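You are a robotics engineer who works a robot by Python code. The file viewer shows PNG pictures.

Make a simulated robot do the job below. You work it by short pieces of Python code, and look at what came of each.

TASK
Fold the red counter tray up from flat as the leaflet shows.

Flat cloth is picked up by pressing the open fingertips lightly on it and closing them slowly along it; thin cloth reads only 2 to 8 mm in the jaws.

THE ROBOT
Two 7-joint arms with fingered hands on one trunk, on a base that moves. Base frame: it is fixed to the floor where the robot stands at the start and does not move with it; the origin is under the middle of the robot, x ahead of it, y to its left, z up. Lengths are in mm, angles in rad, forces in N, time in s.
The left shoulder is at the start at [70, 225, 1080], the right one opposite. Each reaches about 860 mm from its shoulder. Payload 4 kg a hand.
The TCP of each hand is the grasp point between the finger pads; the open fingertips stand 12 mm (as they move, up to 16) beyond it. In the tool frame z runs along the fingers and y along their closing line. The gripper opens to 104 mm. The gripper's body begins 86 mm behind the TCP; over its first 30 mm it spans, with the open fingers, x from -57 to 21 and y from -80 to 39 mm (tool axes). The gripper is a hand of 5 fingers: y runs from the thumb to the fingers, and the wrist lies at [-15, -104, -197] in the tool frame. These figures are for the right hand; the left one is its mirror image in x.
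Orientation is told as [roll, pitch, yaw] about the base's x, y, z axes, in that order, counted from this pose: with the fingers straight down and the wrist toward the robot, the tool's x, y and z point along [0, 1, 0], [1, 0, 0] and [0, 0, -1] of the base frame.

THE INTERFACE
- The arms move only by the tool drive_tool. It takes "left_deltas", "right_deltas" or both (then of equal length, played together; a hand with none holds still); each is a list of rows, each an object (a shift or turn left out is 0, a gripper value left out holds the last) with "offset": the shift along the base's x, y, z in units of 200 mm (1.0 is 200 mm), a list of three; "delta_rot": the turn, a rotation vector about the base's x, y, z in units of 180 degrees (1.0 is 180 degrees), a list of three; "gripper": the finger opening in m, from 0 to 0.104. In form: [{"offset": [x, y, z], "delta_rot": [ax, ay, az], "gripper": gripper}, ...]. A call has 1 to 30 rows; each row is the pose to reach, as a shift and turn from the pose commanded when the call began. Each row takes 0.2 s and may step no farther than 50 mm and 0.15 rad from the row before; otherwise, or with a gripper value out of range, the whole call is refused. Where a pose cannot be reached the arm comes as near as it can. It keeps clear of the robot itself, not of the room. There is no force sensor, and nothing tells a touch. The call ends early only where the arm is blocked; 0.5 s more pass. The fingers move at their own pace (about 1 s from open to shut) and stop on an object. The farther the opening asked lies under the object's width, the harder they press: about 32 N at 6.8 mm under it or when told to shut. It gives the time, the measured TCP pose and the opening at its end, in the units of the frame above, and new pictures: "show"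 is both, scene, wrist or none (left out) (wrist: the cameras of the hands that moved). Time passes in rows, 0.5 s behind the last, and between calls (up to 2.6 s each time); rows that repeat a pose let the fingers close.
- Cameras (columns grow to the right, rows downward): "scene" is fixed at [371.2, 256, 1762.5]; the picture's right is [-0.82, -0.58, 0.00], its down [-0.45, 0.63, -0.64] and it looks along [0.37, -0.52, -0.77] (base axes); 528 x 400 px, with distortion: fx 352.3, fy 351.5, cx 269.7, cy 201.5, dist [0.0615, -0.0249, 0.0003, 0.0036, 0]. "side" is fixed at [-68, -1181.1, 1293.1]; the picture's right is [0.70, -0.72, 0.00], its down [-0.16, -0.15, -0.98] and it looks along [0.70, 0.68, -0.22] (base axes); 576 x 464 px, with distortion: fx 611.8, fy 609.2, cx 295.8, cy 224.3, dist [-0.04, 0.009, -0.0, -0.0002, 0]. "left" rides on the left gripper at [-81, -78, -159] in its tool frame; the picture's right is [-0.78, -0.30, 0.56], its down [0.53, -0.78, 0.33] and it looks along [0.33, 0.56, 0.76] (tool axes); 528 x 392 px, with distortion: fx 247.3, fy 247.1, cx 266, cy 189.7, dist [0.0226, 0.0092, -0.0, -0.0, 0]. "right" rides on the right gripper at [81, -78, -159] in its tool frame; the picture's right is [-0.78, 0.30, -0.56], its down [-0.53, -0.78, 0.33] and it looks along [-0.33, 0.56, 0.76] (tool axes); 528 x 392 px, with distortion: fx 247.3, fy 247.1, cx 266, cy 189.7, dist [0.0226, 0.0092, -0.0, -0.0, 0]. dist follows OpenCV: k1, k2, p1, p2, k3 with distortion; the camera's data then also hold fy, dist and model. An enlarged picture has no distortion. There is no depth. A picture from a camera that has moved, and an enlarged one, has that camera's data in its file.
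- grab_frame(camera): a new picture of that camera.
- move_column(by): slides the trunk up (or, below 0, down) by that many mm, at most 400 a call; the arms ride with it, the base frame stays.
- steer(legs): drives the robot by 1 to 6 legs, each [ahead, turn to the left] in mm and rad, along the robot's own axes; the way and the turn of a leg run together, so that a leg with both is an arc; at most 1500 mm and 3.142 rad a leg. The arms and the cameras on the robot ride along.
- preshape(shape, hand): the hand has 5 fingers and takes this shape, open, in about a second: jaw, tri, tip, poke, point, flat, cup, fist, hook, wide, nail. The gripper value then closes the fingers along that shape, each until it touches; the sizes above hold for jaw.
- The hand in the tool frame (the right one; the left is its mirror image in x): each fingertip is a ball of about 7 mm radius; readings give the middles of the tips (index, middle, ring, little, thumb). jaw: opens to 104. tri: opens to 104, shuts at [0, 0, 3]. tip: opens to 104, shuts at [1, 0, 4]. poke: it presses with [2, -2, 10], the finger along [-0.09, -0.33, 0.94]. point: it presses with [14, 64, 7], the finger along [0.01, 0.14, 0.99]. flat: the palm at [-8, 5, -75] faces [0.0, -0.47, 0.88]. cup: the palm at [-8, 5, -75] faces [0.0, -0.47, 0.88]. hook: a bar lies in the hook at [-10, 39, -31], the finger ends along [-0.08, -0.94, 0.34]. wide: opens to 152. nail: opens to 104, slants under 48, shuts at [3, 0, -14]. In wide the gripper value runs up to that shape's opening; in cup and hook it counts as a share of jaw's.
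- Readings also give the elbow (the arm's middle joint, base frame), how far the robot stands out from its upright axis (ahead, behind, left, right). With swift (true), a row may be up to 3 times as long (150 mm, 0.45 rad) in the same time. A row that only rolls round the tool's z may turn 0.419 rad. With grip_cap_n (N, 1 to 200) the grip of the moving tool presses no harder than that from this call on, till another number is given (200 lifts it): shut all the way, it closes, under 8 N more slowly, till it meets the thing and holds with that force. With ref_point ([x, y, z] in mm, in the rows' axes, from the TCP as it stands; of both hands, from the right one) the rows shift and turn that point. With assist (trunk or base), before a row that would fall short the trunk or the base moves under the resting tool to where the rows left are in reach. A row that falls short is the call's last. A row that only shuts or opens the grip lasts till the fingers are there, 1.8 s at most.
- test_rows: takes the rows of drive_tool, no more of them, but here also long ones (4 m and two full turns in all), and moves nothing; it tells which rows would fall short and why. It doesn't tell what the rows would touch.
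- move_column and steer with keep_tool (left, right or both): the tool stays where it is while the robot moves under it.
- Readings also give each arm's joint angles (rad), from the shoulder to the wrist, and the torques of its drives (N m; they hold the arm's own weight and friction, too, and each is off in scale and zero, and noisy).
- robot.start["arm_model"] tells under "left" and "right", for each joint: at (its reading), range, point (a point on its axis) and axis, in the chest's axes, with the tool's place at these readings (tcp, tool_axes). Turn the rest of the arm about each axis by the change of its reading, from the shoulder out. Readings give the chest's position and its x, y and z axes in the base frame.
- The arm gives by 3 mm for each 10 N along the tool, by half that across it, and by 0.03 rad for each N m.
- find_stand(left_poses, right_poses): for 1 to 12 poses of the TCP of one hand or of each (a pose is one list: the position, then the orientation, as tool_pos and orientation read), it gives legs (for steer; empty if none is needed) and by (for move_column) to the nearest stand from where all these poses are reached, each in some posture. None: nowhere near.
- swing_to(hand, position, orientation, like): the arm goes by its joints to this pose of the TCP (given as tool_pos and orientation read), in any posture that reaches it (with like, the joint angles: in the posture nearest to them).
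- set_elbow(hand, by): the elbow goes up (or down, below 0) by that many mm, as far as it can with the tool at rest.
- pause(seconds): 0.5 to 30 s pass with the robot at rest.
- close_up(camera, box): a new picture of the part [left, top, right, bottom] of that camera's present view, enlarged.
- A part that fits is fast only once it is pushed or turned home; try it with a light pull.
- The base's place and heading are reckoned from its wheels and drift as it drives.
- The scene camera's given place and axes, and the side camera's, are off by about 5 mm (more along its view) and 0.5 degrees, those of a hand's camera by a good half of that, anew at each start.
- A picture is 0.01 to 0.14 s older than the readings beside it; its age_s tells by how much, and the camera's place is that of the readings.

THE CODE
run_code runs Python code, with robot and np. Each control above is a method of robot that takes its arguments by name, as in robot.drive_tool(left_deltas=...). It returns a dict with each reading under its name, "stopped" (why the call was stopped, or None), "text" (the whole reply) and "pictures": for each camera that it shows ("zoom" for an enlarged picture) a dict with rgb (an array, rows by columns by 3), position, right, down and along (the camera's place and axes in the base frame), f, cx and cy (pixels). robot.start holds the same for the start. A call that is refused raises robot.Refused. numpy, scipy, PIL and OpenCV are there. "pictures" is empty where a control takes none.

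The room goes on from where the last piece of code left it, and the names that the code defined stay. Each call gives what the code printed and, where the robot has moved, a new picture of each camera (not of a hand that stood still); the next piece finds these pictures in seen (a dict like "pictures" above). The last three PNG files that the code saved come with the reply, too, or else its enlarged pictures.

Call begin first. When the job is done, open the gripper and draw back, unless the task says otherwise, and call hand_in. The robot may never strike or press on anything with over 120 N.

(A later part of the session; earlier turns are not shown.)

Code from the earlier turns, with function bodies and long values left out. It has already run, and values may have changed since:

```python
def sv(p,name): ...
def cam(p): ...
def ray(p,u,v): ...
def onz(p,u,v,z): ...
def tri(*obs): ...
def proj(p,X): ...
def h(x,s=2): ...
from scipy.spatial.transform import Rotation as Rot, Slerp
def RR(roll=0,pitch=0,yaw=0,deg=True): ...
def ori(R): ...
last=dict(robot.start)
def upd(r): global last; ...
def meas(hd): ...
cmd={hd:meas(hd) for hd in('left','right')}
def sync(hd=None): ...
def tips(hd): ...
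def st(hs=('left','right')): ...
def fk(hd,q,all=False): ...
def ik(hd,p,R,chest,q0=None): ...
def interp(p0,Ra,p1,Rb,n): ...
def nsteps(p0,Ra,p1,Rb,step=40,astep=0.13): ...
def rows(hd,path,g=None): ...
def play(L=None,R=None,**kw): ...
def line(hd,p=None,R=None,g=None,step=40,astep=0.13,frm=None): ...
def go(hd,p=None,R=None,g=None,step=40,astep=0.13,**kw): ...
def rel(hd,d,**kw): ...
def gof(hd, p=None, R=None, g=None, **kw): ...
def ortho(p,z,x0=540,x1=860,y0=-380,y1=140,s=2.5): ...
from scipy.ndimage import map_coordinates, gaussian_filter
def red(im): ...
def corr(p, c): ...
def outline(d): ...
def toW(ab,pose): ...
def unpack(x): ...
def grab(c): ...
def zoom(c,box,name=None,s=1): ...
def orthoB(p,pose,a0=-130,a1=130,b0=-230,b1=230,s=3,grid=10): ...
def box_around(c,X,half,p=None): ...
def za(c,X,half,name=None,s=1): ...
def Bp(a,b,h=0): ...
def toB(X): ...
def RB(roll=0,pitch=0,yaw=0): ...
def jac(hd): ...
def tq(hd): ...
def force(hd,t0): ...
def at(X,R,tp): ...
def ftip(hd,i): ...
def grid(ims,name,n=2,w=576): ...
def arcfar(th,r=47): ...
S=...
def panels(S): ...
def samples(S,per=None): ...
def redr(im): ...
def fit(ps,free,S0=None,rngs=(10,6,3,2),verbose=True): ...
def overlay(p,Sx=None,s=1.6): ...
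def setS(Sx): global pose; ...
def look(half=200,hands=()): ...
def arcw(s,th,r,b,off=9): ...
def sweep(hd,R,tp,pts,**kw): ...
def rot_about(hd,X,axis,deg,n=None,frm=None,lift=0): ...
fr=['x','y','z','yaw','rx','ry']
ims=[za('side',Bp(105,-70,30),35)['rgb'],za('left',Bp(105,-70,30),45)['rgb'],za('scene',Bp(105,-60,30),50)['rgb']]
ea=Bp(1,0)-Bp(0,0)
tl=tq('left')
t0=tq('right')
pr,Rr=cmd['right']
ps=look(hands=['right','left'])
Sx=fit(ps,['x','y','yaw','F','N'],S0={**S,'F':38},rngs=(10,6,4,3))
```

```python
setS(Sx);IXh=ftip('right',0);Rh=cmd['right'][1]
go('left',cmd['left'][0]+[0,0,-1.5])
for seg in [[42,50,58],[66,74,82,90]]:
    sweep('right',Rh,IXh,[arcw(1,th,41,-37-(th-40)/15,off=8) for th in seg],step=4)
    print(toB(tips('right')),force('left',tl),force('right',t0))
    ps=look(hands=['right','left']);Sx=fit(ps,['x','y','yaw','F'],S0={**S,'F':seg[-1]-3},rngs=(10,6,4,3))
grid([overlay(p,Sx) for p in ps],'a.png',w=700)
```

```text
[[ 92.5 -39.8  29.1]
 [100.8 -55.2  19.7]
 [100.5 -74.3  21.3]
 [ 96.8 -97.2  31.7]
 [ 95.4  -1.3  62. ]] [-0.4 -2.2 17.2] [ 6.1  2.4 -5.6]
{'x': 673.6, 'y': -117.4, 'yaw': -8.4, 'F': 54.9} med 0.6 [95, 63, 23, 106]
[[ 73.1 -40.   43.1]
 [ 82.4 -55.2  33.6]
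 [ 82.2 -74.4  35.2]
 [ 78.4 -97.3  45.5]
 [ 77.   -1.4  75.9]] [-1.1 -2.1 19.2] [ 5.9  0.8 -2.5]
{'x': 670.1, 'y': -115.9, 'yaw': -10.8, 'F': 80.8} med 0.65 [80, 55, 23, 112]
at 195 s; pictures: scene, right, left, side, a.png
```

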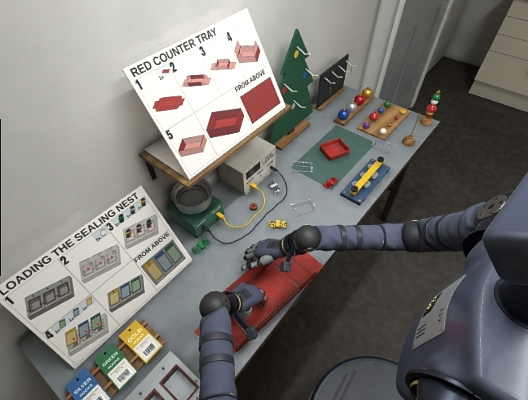

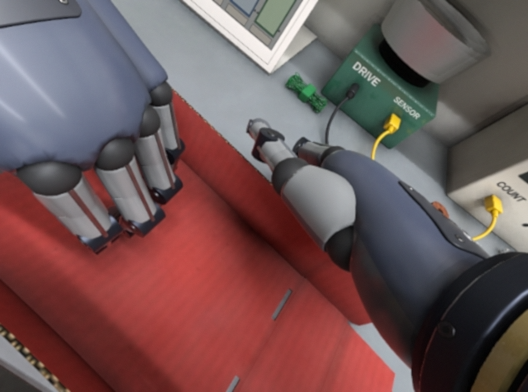

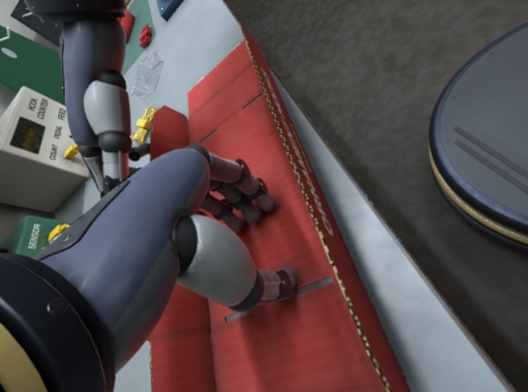

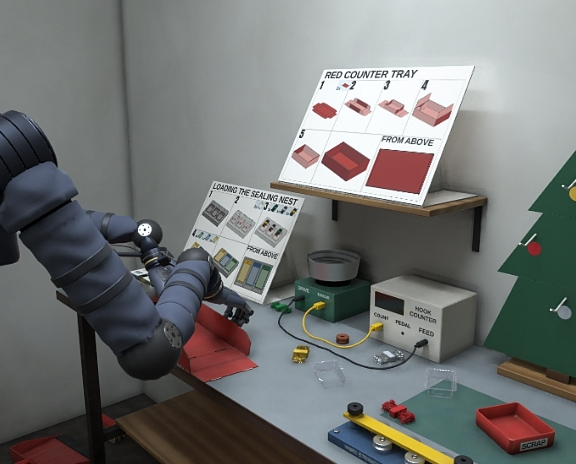

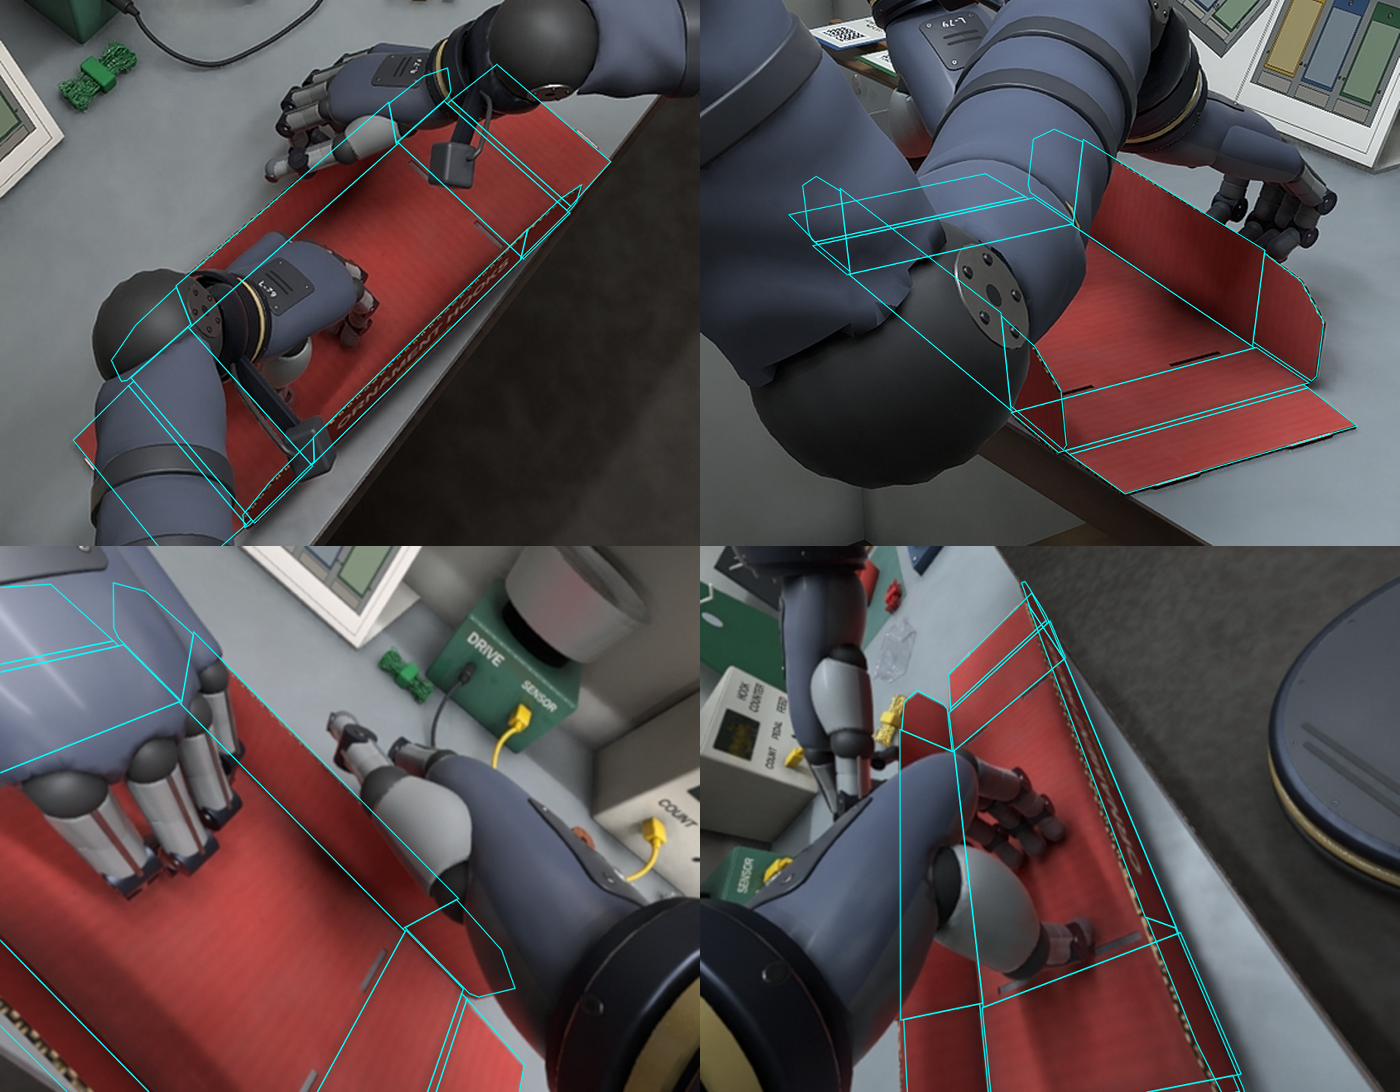

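```python
setS(Sx);ea=Bp(1,0)-Bp(0,0);eb=Bp(0,1)-Bp(0,0)
print(toB(tips('right')),toB(tips('left')))
b0=toB(tips('right'))[0][1]
for seg in [[(86,42),(93,39),(100,37),(107,36)],[(114,35),(120,34.5),(126,34)]]:
    sweep('right',Rh,IXh,[arcw(1,th,r_,b0-2,off=8) for th,r_ in seg],step=4)
    print(toB(tips('right')),force('left',tl),force('right',t0))
    ps=look(hands=['right','left']);Sx=fit(ps,['x','y','yaw','F'],S0={**S,'F':seg[-1][0]-3},rngs=(10,6,4,3))
grid([overlay(p,Sx) for p in ps],'a.png',w=700)
```

```text
[[ 81.3 -33.6  43.1]
 [ 91.6 -48.2  33.6]
 [ 92.6 -67.3  35.2]
 [ 90.4 -90.4  45.5]
 [ 82.6   5.2  75.9]] [[-21.7  29.9   7.8]
 [ -4.6  34.7   9.1]
 [ 12.1  34.9  12.7]
 [ 26.8  35.2  24.8]
 [-21.8  92.4  10.1]]
[[ 63.1 -37.1  40.6]
 [ 72.  -50.5  31.2]
 [ 73.  -69.6  32.8]
 [ 70.7 -92.8  43.1]
 [ 63.1   2.8  73.6]] [-0.2  2.9 19.1] [7.2 1.3 1.9]
{'x': 669.2, 'y': -115.2, 'yaw': -10.9, 'F': 106.4} med 0.59 [71, 60, 12, 121]
[[ 53.7 -37.1  34.1]
 [ 62.6 -50.5  24.7]
 [ 63.6 -69.6  26.3]
 [ 61.3 -92.8  36.6]
 [ 53.7   2.8  67.1]] [ 0.3 -0.2 18. ] [7.3 1.3 2.5]
{'x': 668.6, 'y': -116.2, 'yaw': -10.9, 'F': 124.2} med 0.43 [71, 55, 11, 115]
at 199 s; pictures: scene, right, left, side, a.png
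```

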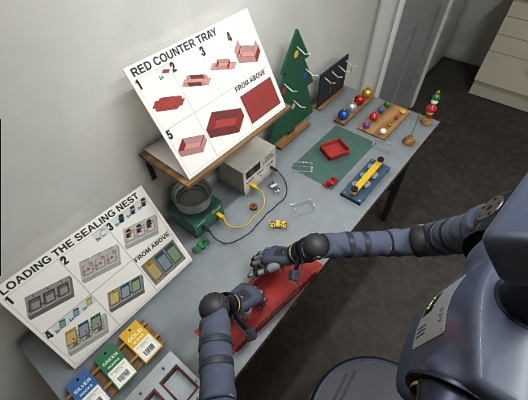

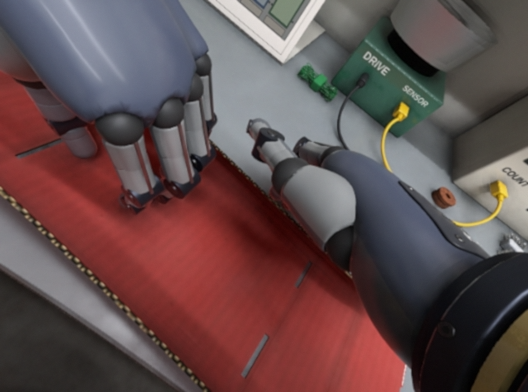

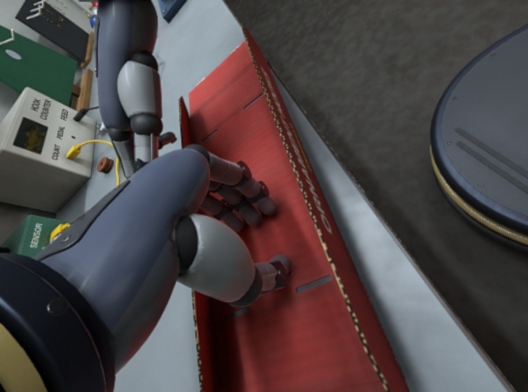

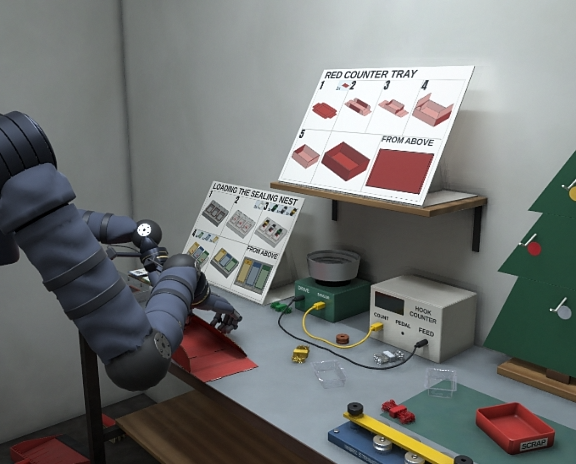

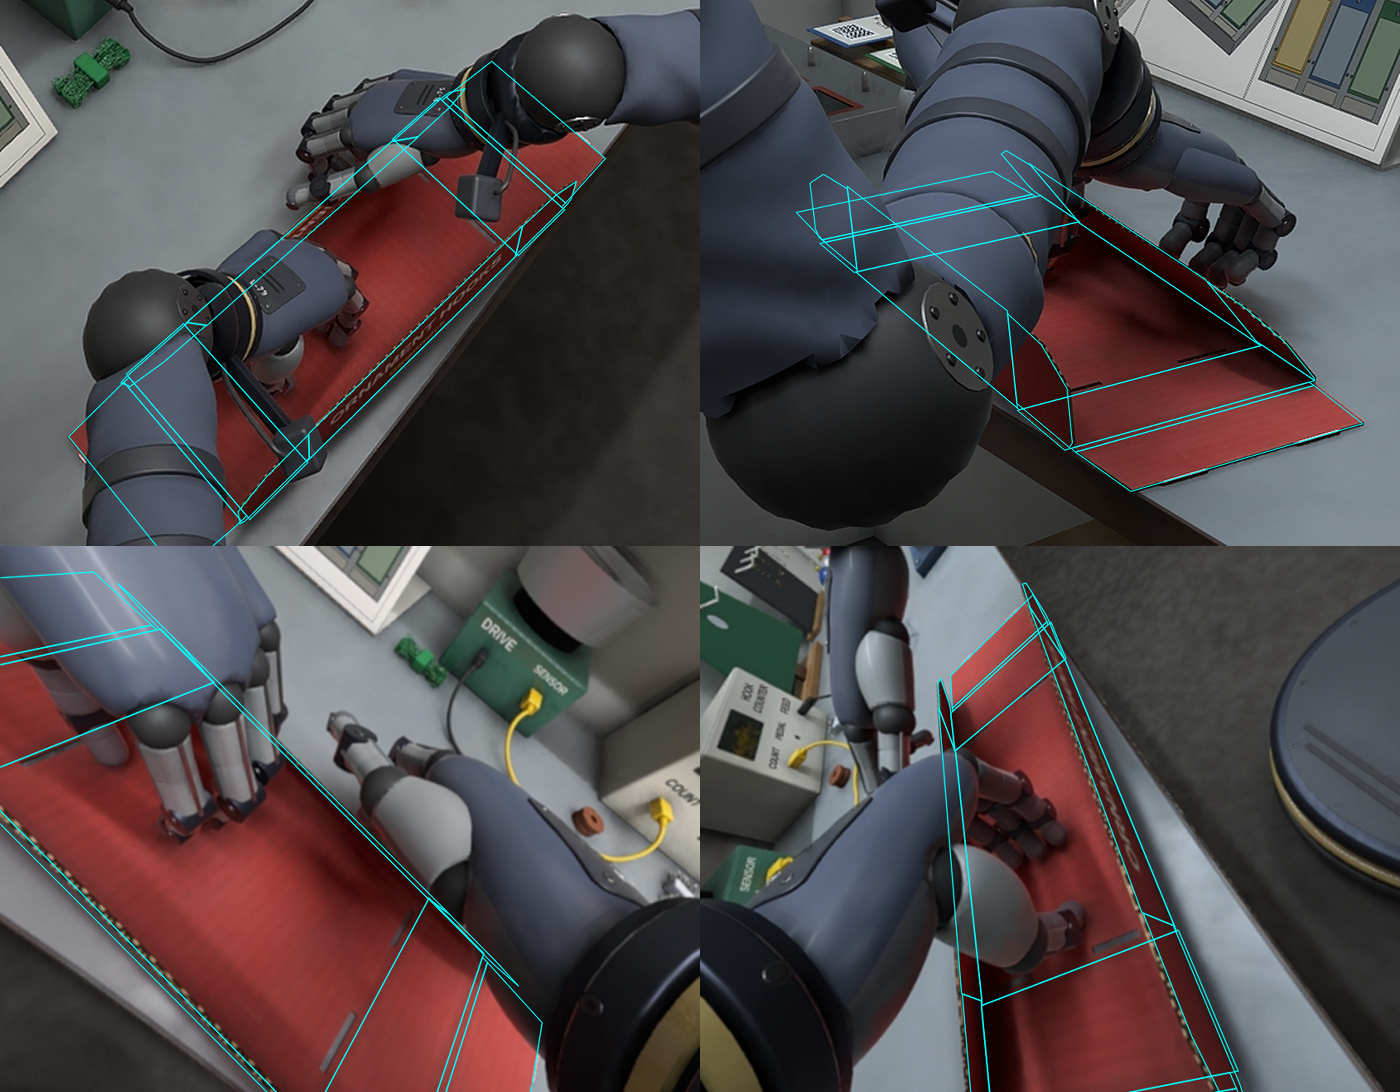

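```python
setS(Sx)
play(L=rot_about('left',Bp(-21,60,8),eb,-10))
b0=toB(tips('right'))[0][1]
sweep('right',Rh,IXh,[arcw(1,th,r_,b0,off=8) for th,r_ in [(130,34),(135.5,34)]],step=3)
print(toB(tips('right')),force('right',t0))
ps=look(hands=['right','left']);S1=fit(ps,['x','y','yaw','F'],S0={**S,'F':131},rngs=(6,4,3))
ims=[overlay(ps[1],S1),overlay(ps[2],S1)]
sweep('right',Rh,IXh,[arcw(1,th,r_,b0,off=8) for th,r_ in [(125,36),(110,39),(95,41),(80,43),(70,46)]]+[Bp(105,b0,80)],step=8)
ps=look(hands=['right','left']);Sx=fit(ps,['x','y','yaw','F','N'],S0={**S,'F':88},rngs=(8,6,4,3))
grid(ims+[overlay(p,Sx) for p in ps],'a.png',w=700)
```

```text
[[ 47.3 -35.2  31.6]
 [ 56.9 -49.8  22.7]
 [ 57.9 -68.9  24.3]
 [ 55.6 -92.   34.7]
 [ 47.9   3.7  64.9]] [10.1  0.3  1. ]
{'x': 668.1, 'y': -115.3, 'yaw': -11.2, 'F': 134.4} med 0.38 [90, 68, 28, 108]
{'x': 668.5, 'y': -116.0, 'yaw': -10.9, 'F': 95.4, 'N': 88.0} med 0.61 [115, 47, 47, 108]
at 206 s; pictures: scene, right, left, side, a.png
```

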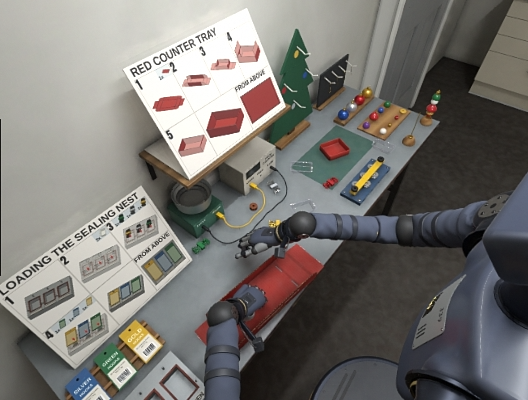

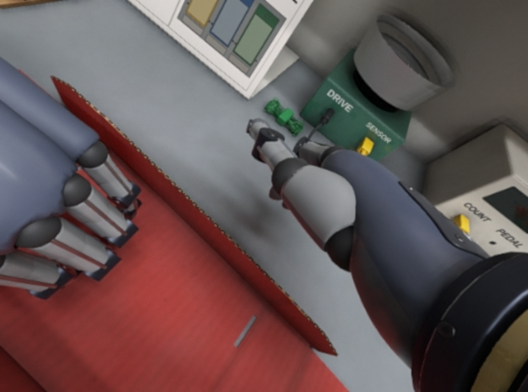

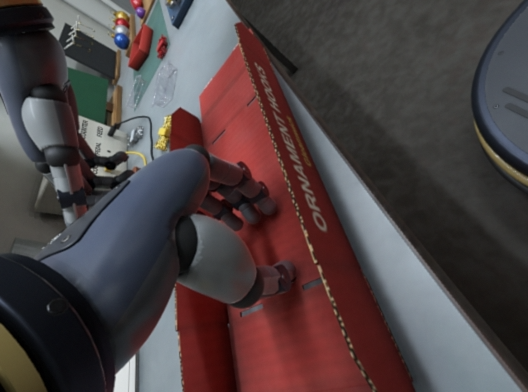

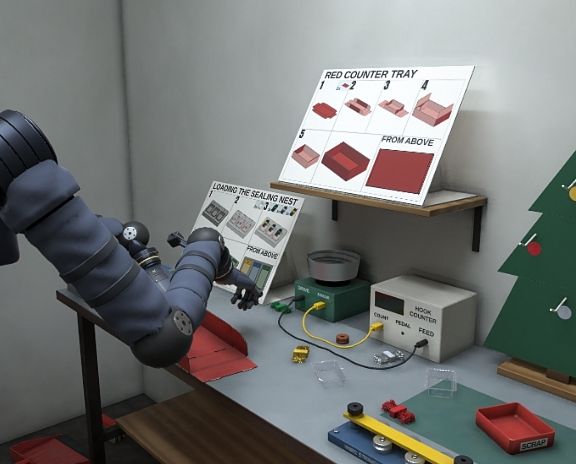

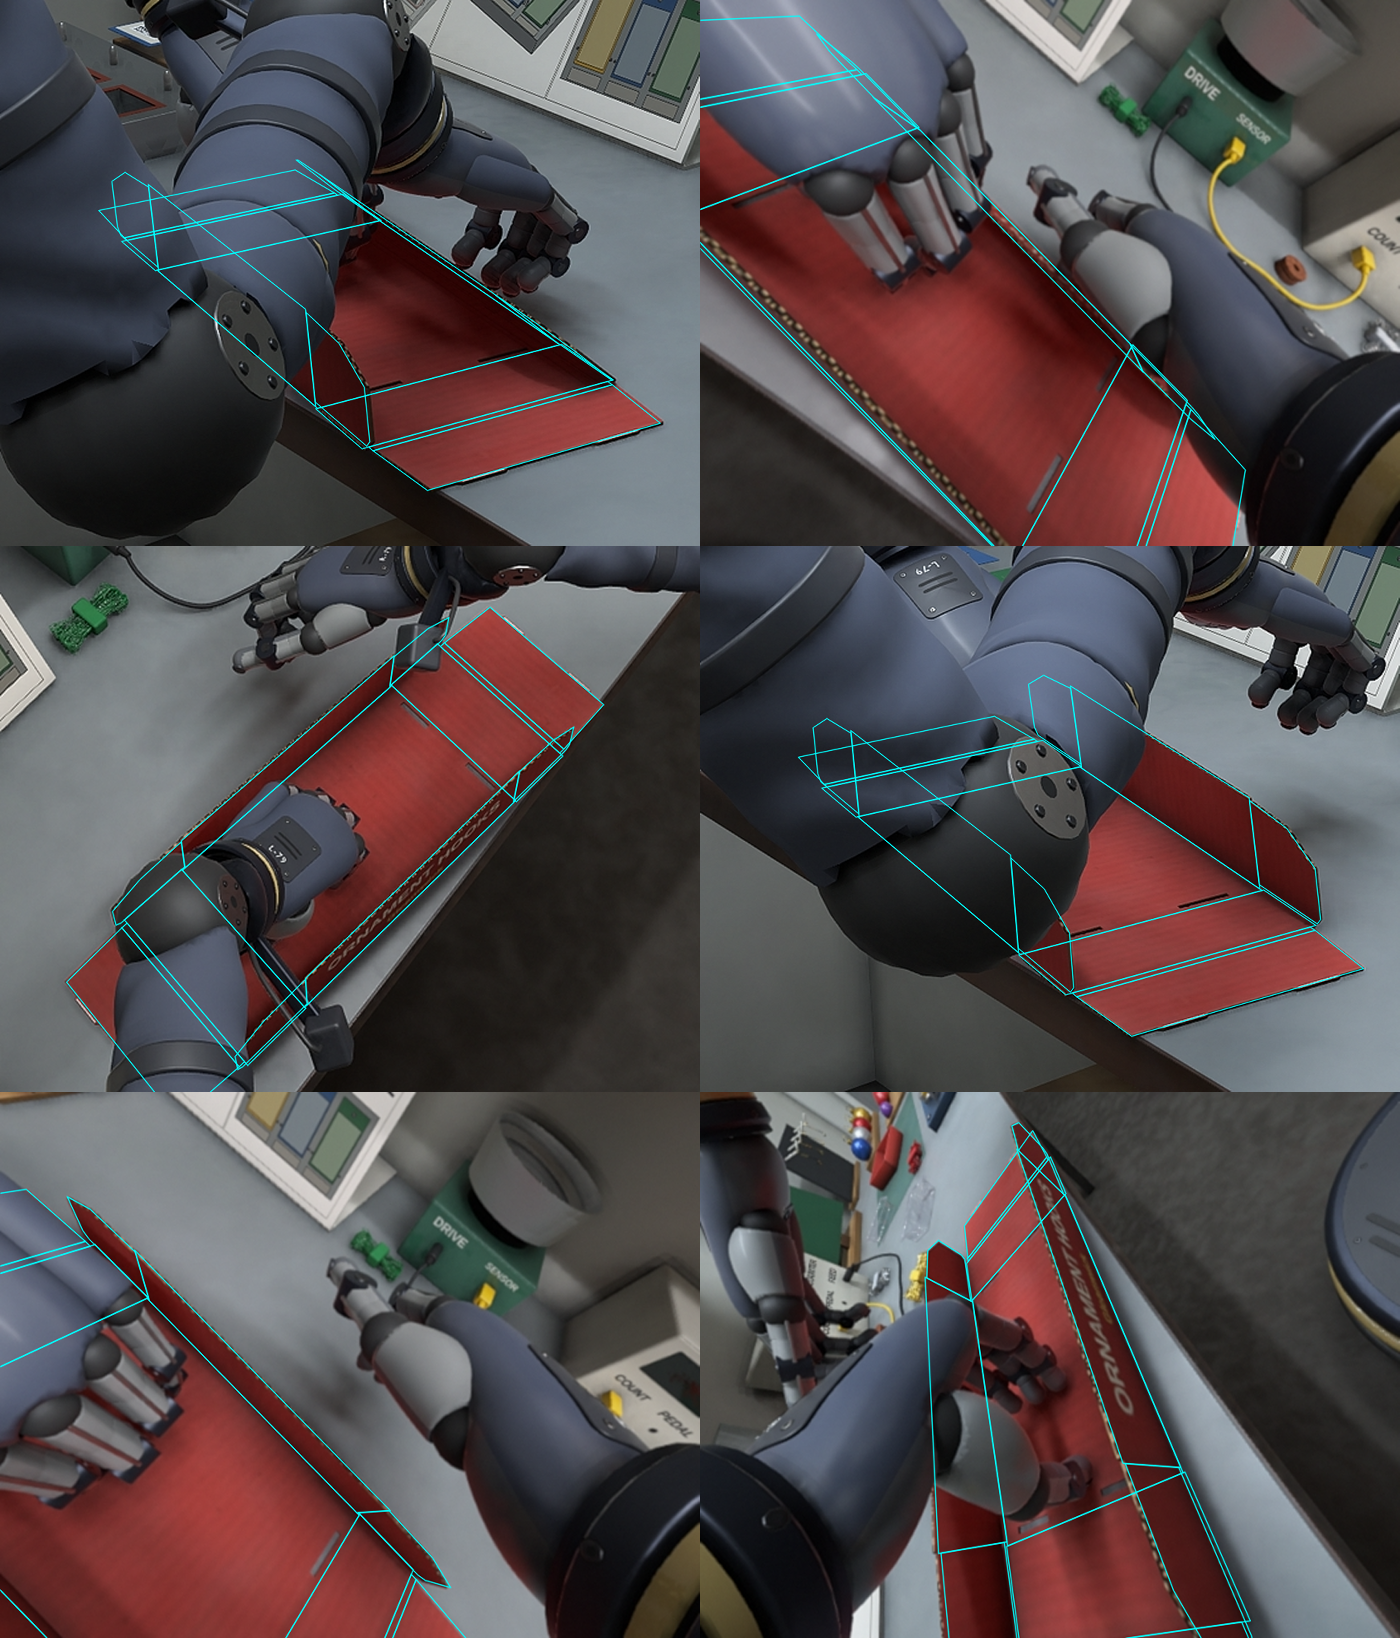

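```python
setS(Sx)
go('right',Bp(40,-200,150),RB(0,0,40))
rel('left',[0,0,18],step=6);gof('left',Bp(-8,10,24),RB(0,0,-90),g=90);go('left',Bp(-8,10,9),step=4)
p,R=cmd['left'];Q=Rot.from_euler('z',8.5,degrees=True).as_matrix();c0=Bp(0,0,0);c1=np.array([708,-118,c0[2]])
go('left',c1+Q@(p-c0),Q@R,step=4)
rel('left',[0,0,100],step=15)
gof('left',(700,60,900),RR(0,0,-70));gof('right',(700,-330,900),RR(0,0,65))
ps=look(hands=['right','left']);Sx=fit(ps,['x','y','yaw','F','N'],S0={**S,'x':702,'y':-118,'yaw':-4},rngs=(14,8,6,4,3))
grid([overlay(p,Sx) for p in ps],'a.png',w=700)
```

```text
{'x': 701.7, 'y': -118.4, 'yaw': -9.9, 'F': 94.0, 'N': 88.1} med 0.74 [138, 113, 158, 159]
at 221 s; pictures: scene, right, left, side, a.png
```

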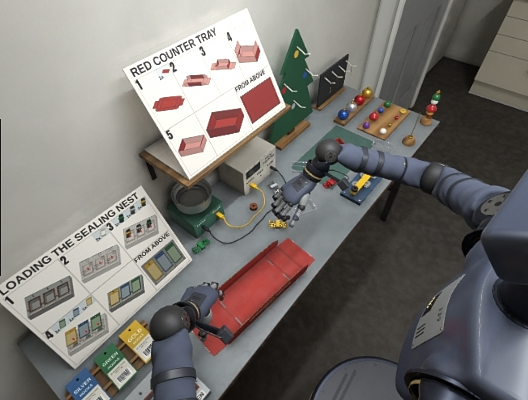

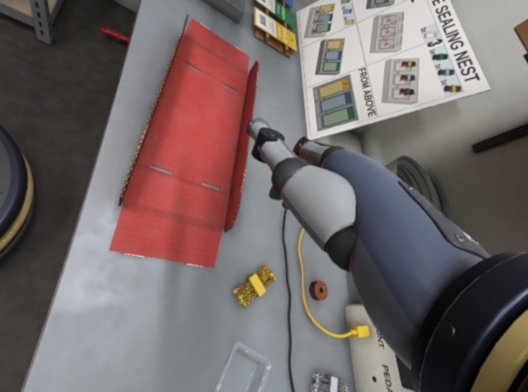

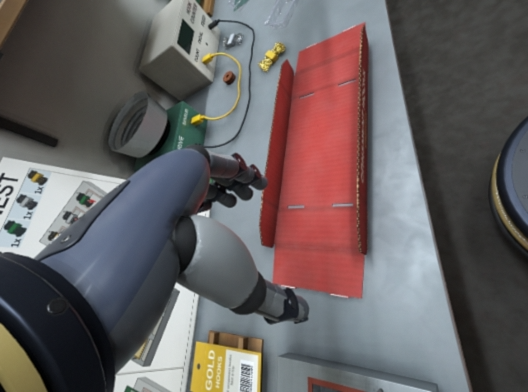

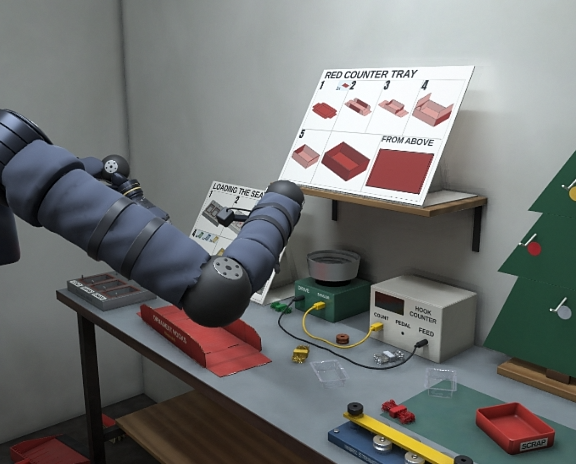

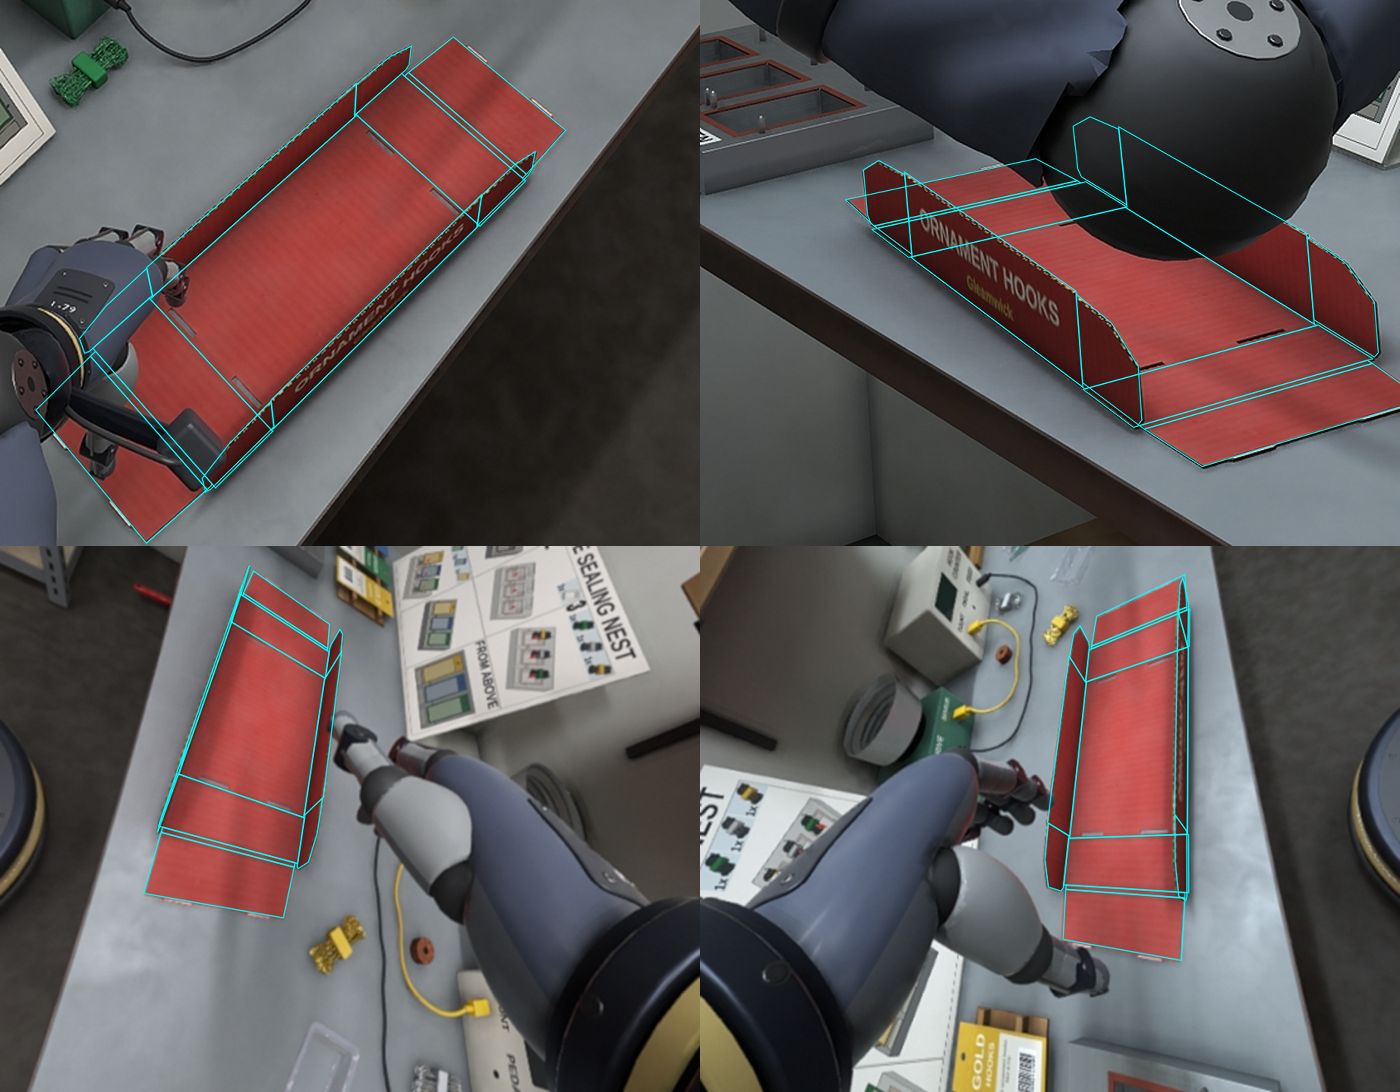

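```python
setS(Sx);ea=Bp(1,0)-Bp(0,0);eb=Bp(0,1)-Bp(0,0)
HD={-1:'right',1:'left'};EN={-1:'R',1:'L'};WN={1:'F',-1:'N'}
def RE(t,roll=0,pitch=0,yaw=0): return RB(-t*roll,pitch,-t*yaw)   # given for the right hand, mirrored for the left
def hold(t,a=-10,b=45,g=50,h=6.0):
    hd=HD[t]
    if last[hd+'_shape']!='jaw': upd(robot.preshape(shape='jaw',hand=hd))
    go(hd,Bp(a,t*b,100),RE(t,0,0,90),g=g);gof(hd,Bp(a,t*b,22),step=15);t0=tq(hd);go(hd,Bp(a,t*b,h),step=4);print('hold',toB(meas(hd)[0]),force(hd,t0))
def earpt(s,t,ph,E=46,hh=31,off=9):
    p=np.radians(ph);lean=-s*hh*np.sin(np.radians(S[WN[s]]-90))
    return Bp(s*66.3+lean-s*E*np.sin(p)+s*off*np.cos(p),t*(104+E*np.cos(p)+off*np.sin(p)),hh)
def scan(ps,key,pan,edges,vals,Sx=None):
    Sx=dict(Sx or S);G=[]
    for p in ps:
        f=gaussian_filter(np.log(p['rgb'].astype(float)+15),(.8,.8,0));gy,gx=np.gradient(f,axis=(0,1));G.append((gx,gy))
    sc=[]
    for v in vals:
        V=panels({**Sx,key:v})[pan];tot=0
        for p,(gx,gy) in zip(ps,G):
            for i,j in edges:
                L=np.linalg.norm(V[i]-V[j]);uv=proj(p,np.linspace(V[i],V[j],max(3,int(L/1.5))));d=uv[-1]-uv[0];n=np.array([d[1],-d[0]])/(np.linalg.norm(d)+1e-9)
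                g=np.stack([map_coordinates(gx[...,c],uv.T[::-1],order=1)*n[0]+map_coordinates(gy[...,c],uv.T[::-1],order=1)*n[1] for c in range(3)],1)
                tot+=np.minimum(np.abs(g).mean(1),.15).sum()
        sc.append(tot)
    sc=gaussian_filter(np.array(sc),1.5);return float(vals[int(np.argmax(sc))])
def earang(ps,k,lo=40,hi=145): return scan(ps,k,k,[(2,3),(3,4),(4,5)],np.arange(lo,hi,.5))
hold(1)
upd(robot.preshape(shape='point',hand='right'));PT=ftip('right',0);print(last['right_fingertips'])
Re=RE(-1,0,10,65)
gof('right',at(earpt(-1,-1,-8)+[0,0,60],Re,PT),Re);gof('right',at(earpt(-1,-1,-8),Re,PT),Re,step=15)
print(toB(tips('right')));t0=tq('right')
ims=[za('side',Bp(-40,-130,30),80)['rgb']]
sweep('right',Re,PT,[earpt(-1,-1,ph) for ph in range(0,61,10)],step=5)
print(toB(tips('right'))[0],force('right',t0))
ims+=[za('side',Bp(-40,-130,30),80)['rgb'],za('left',Bp(-40,-130,30),80)['rgb'],grab('right')['rgb']]
grid(ims,'a.png',w=700)
```

```text
hold [-10.2  45.4  11.8] [-2.7  2.2 13.8]
[[14.0, 65.0, -1.0], [-9.6, -7.1, -55.0], [-24.7, -9.9, -58.4], [-37.0, -11.2, -60.7], [19.0, 32.1, -27.8]]
[[ -83.3 -149.7   31.2]
 [ -87.4 -212.   101. ]
 [ -73.8 -220.   106.1]
 [ -63.6 -225.2  109.8]
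 [ -98.5 -171.5   63.2]]
[ -33.9 -137.6   31.8] [-3.7 -1.9 -1.1]
at 237 s; pictures: scene, right, left, side, a.png
```

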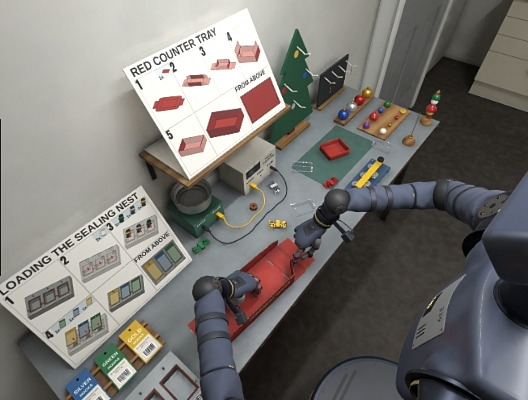

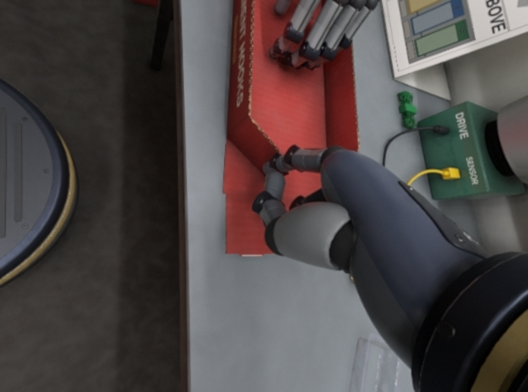

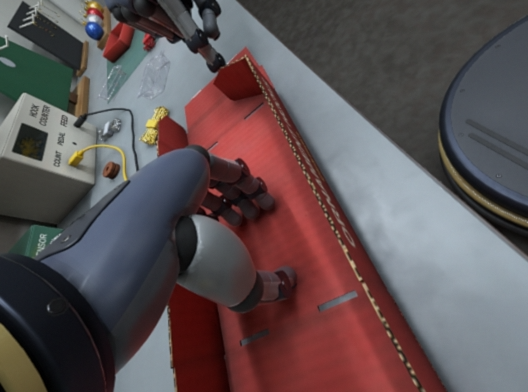

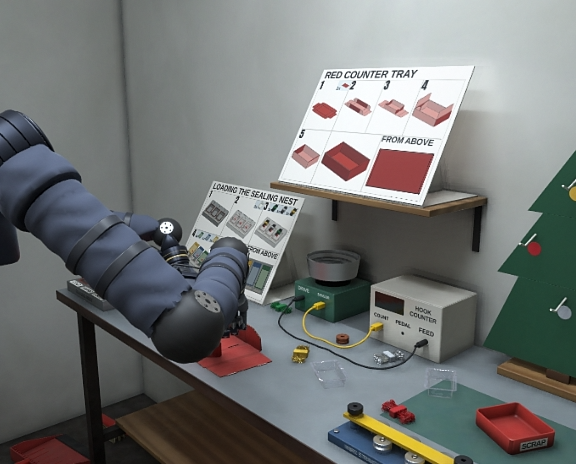

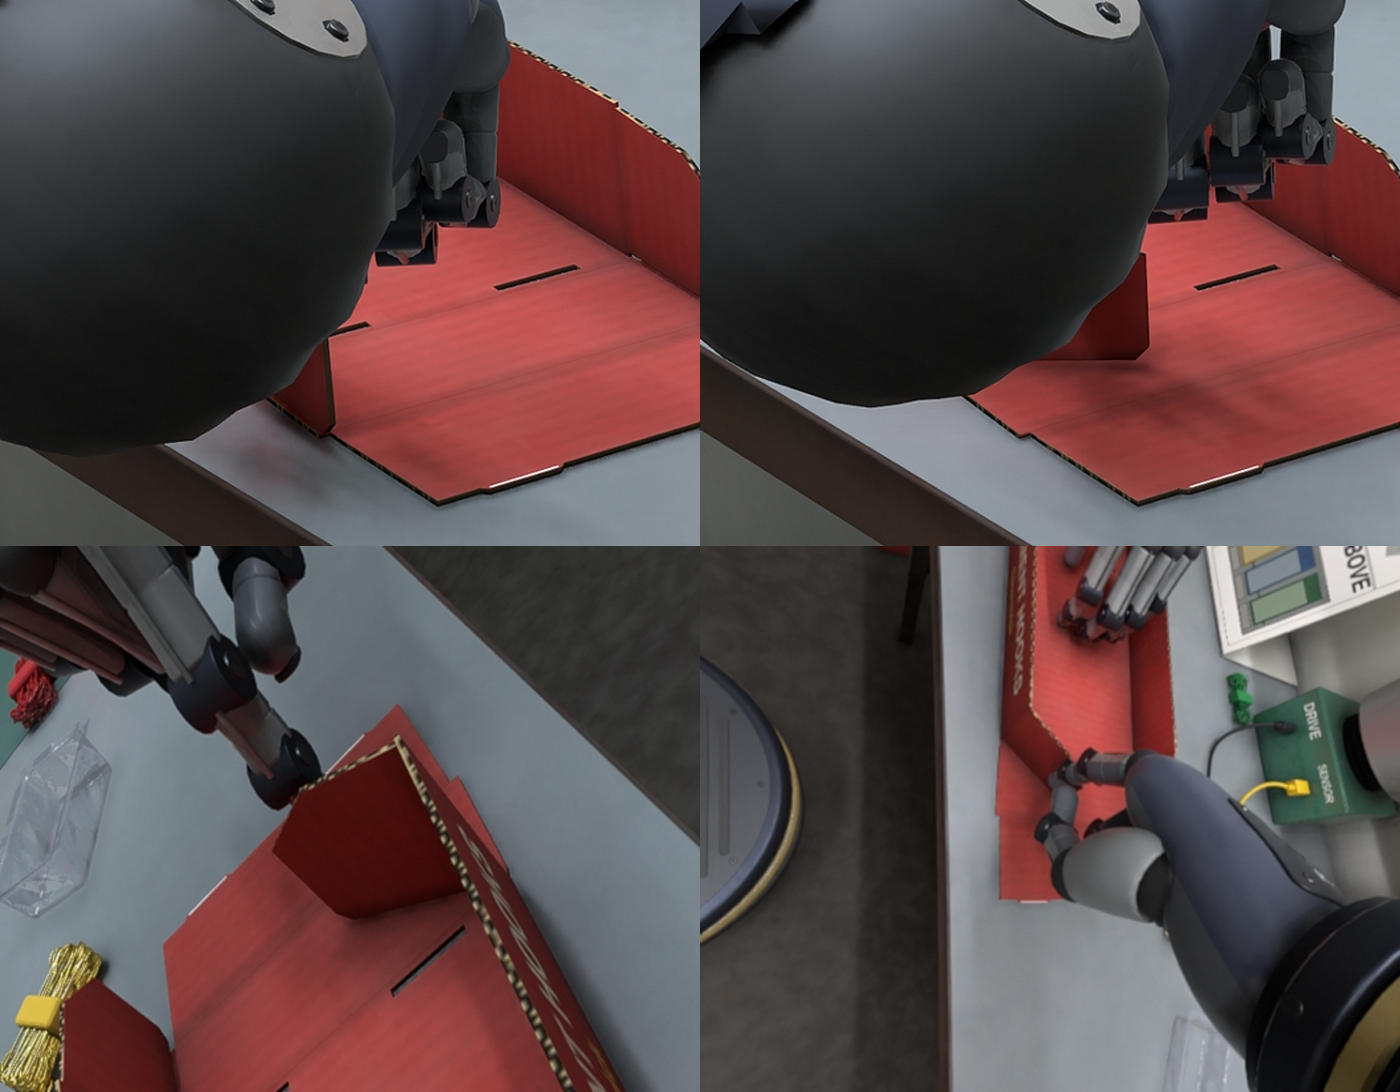

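```python
def earviews(t):
    c=Bp(0,t*104,30);return [za('scene',c,90),za(HD[-t],c,90),za(HD[t],c,110)]
def earsweep(s,t,p0,p1):
    hd=HD[t];Re=RE(t,0,10,65);PT=ftip(hd,0)*0+np.array([-t*14,65,-1.])
    sweep(hd,Re,PT,[earpt(s,t,ph) for ph in np.linspace(p0,p1,int(abs(p1-p0)//10)+2)],step=6)
    k='e'+WN[s]+EN[t];ps=earviews(t);a=earang(ps,k,p1-25,p1+20);i1=overlay(ps[1],{**S,k:a})
    sweep(hd,Re,PT,[earpt(s,t,ph) for ph in np.linspace(p1,62,6)]+[earpt(s,t,62)+[0,0,55]],step=12)
    ps=earviews(t);S[k]=earang(ps,k,55,115);print(k,'bent',a,'rest',S[k])
    return [i1]+[overlay(p) for p in ps]
grid(earsweep(-1,-1,60,127),'a.png',w=700)
```

```text
eNR bent 125.0 rest 81.5
at 244 s; pictures: scene, right, side, a.png
```

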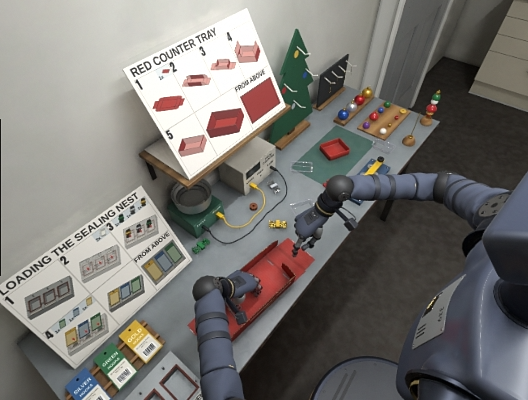

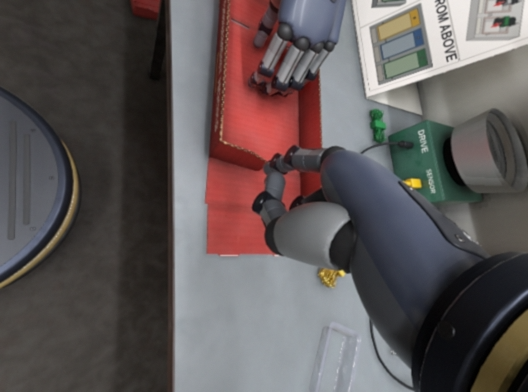

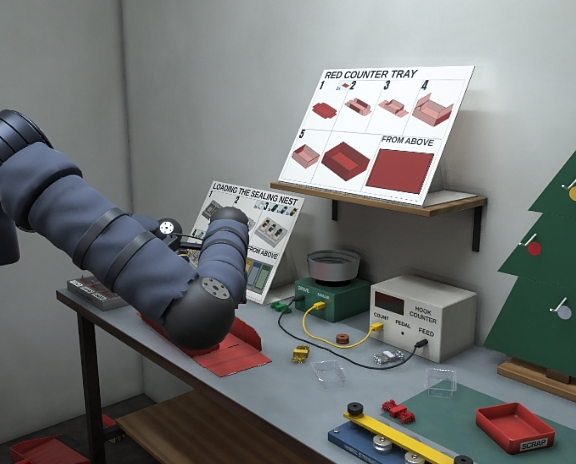

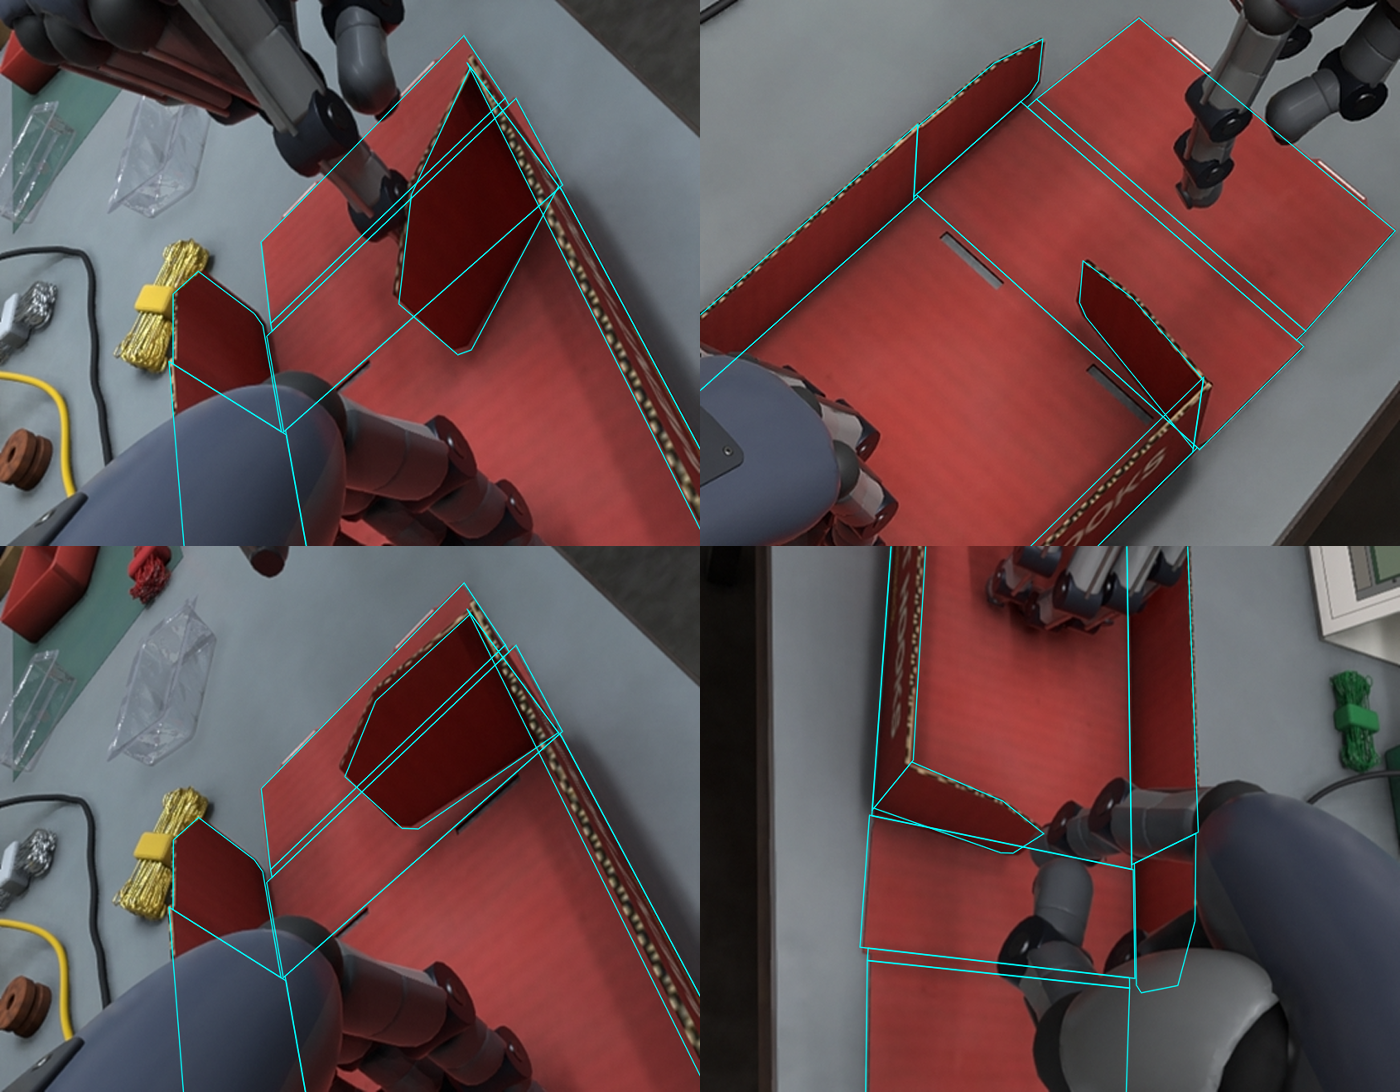

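```python
def eargo(s,t,ph):
    hd=HD[t];Re=RE(t,0,10,65);PT=np.array([-t*14,65,-1.])
    X=earpt(s,t,ph);go(hd,at(X+[0,0,55],Re,PT),Re);gof(hd,at(X,Re,PT),Re,step=15)
eargo(-1,-1,62);i1=earsweep(-1,-1,62,138)
eargo(1,-1,-9);i2=earsweep(1,-1,-9,132)
grid(i1[:1]+i2[:1]+i2[1:3],'a.png',w=700)
```

```text
eNR bent 133.0 rest 90.0
eFR bent 128.0 rest 82.5
at 268 s; pictures: scene, right, side, a.png
```

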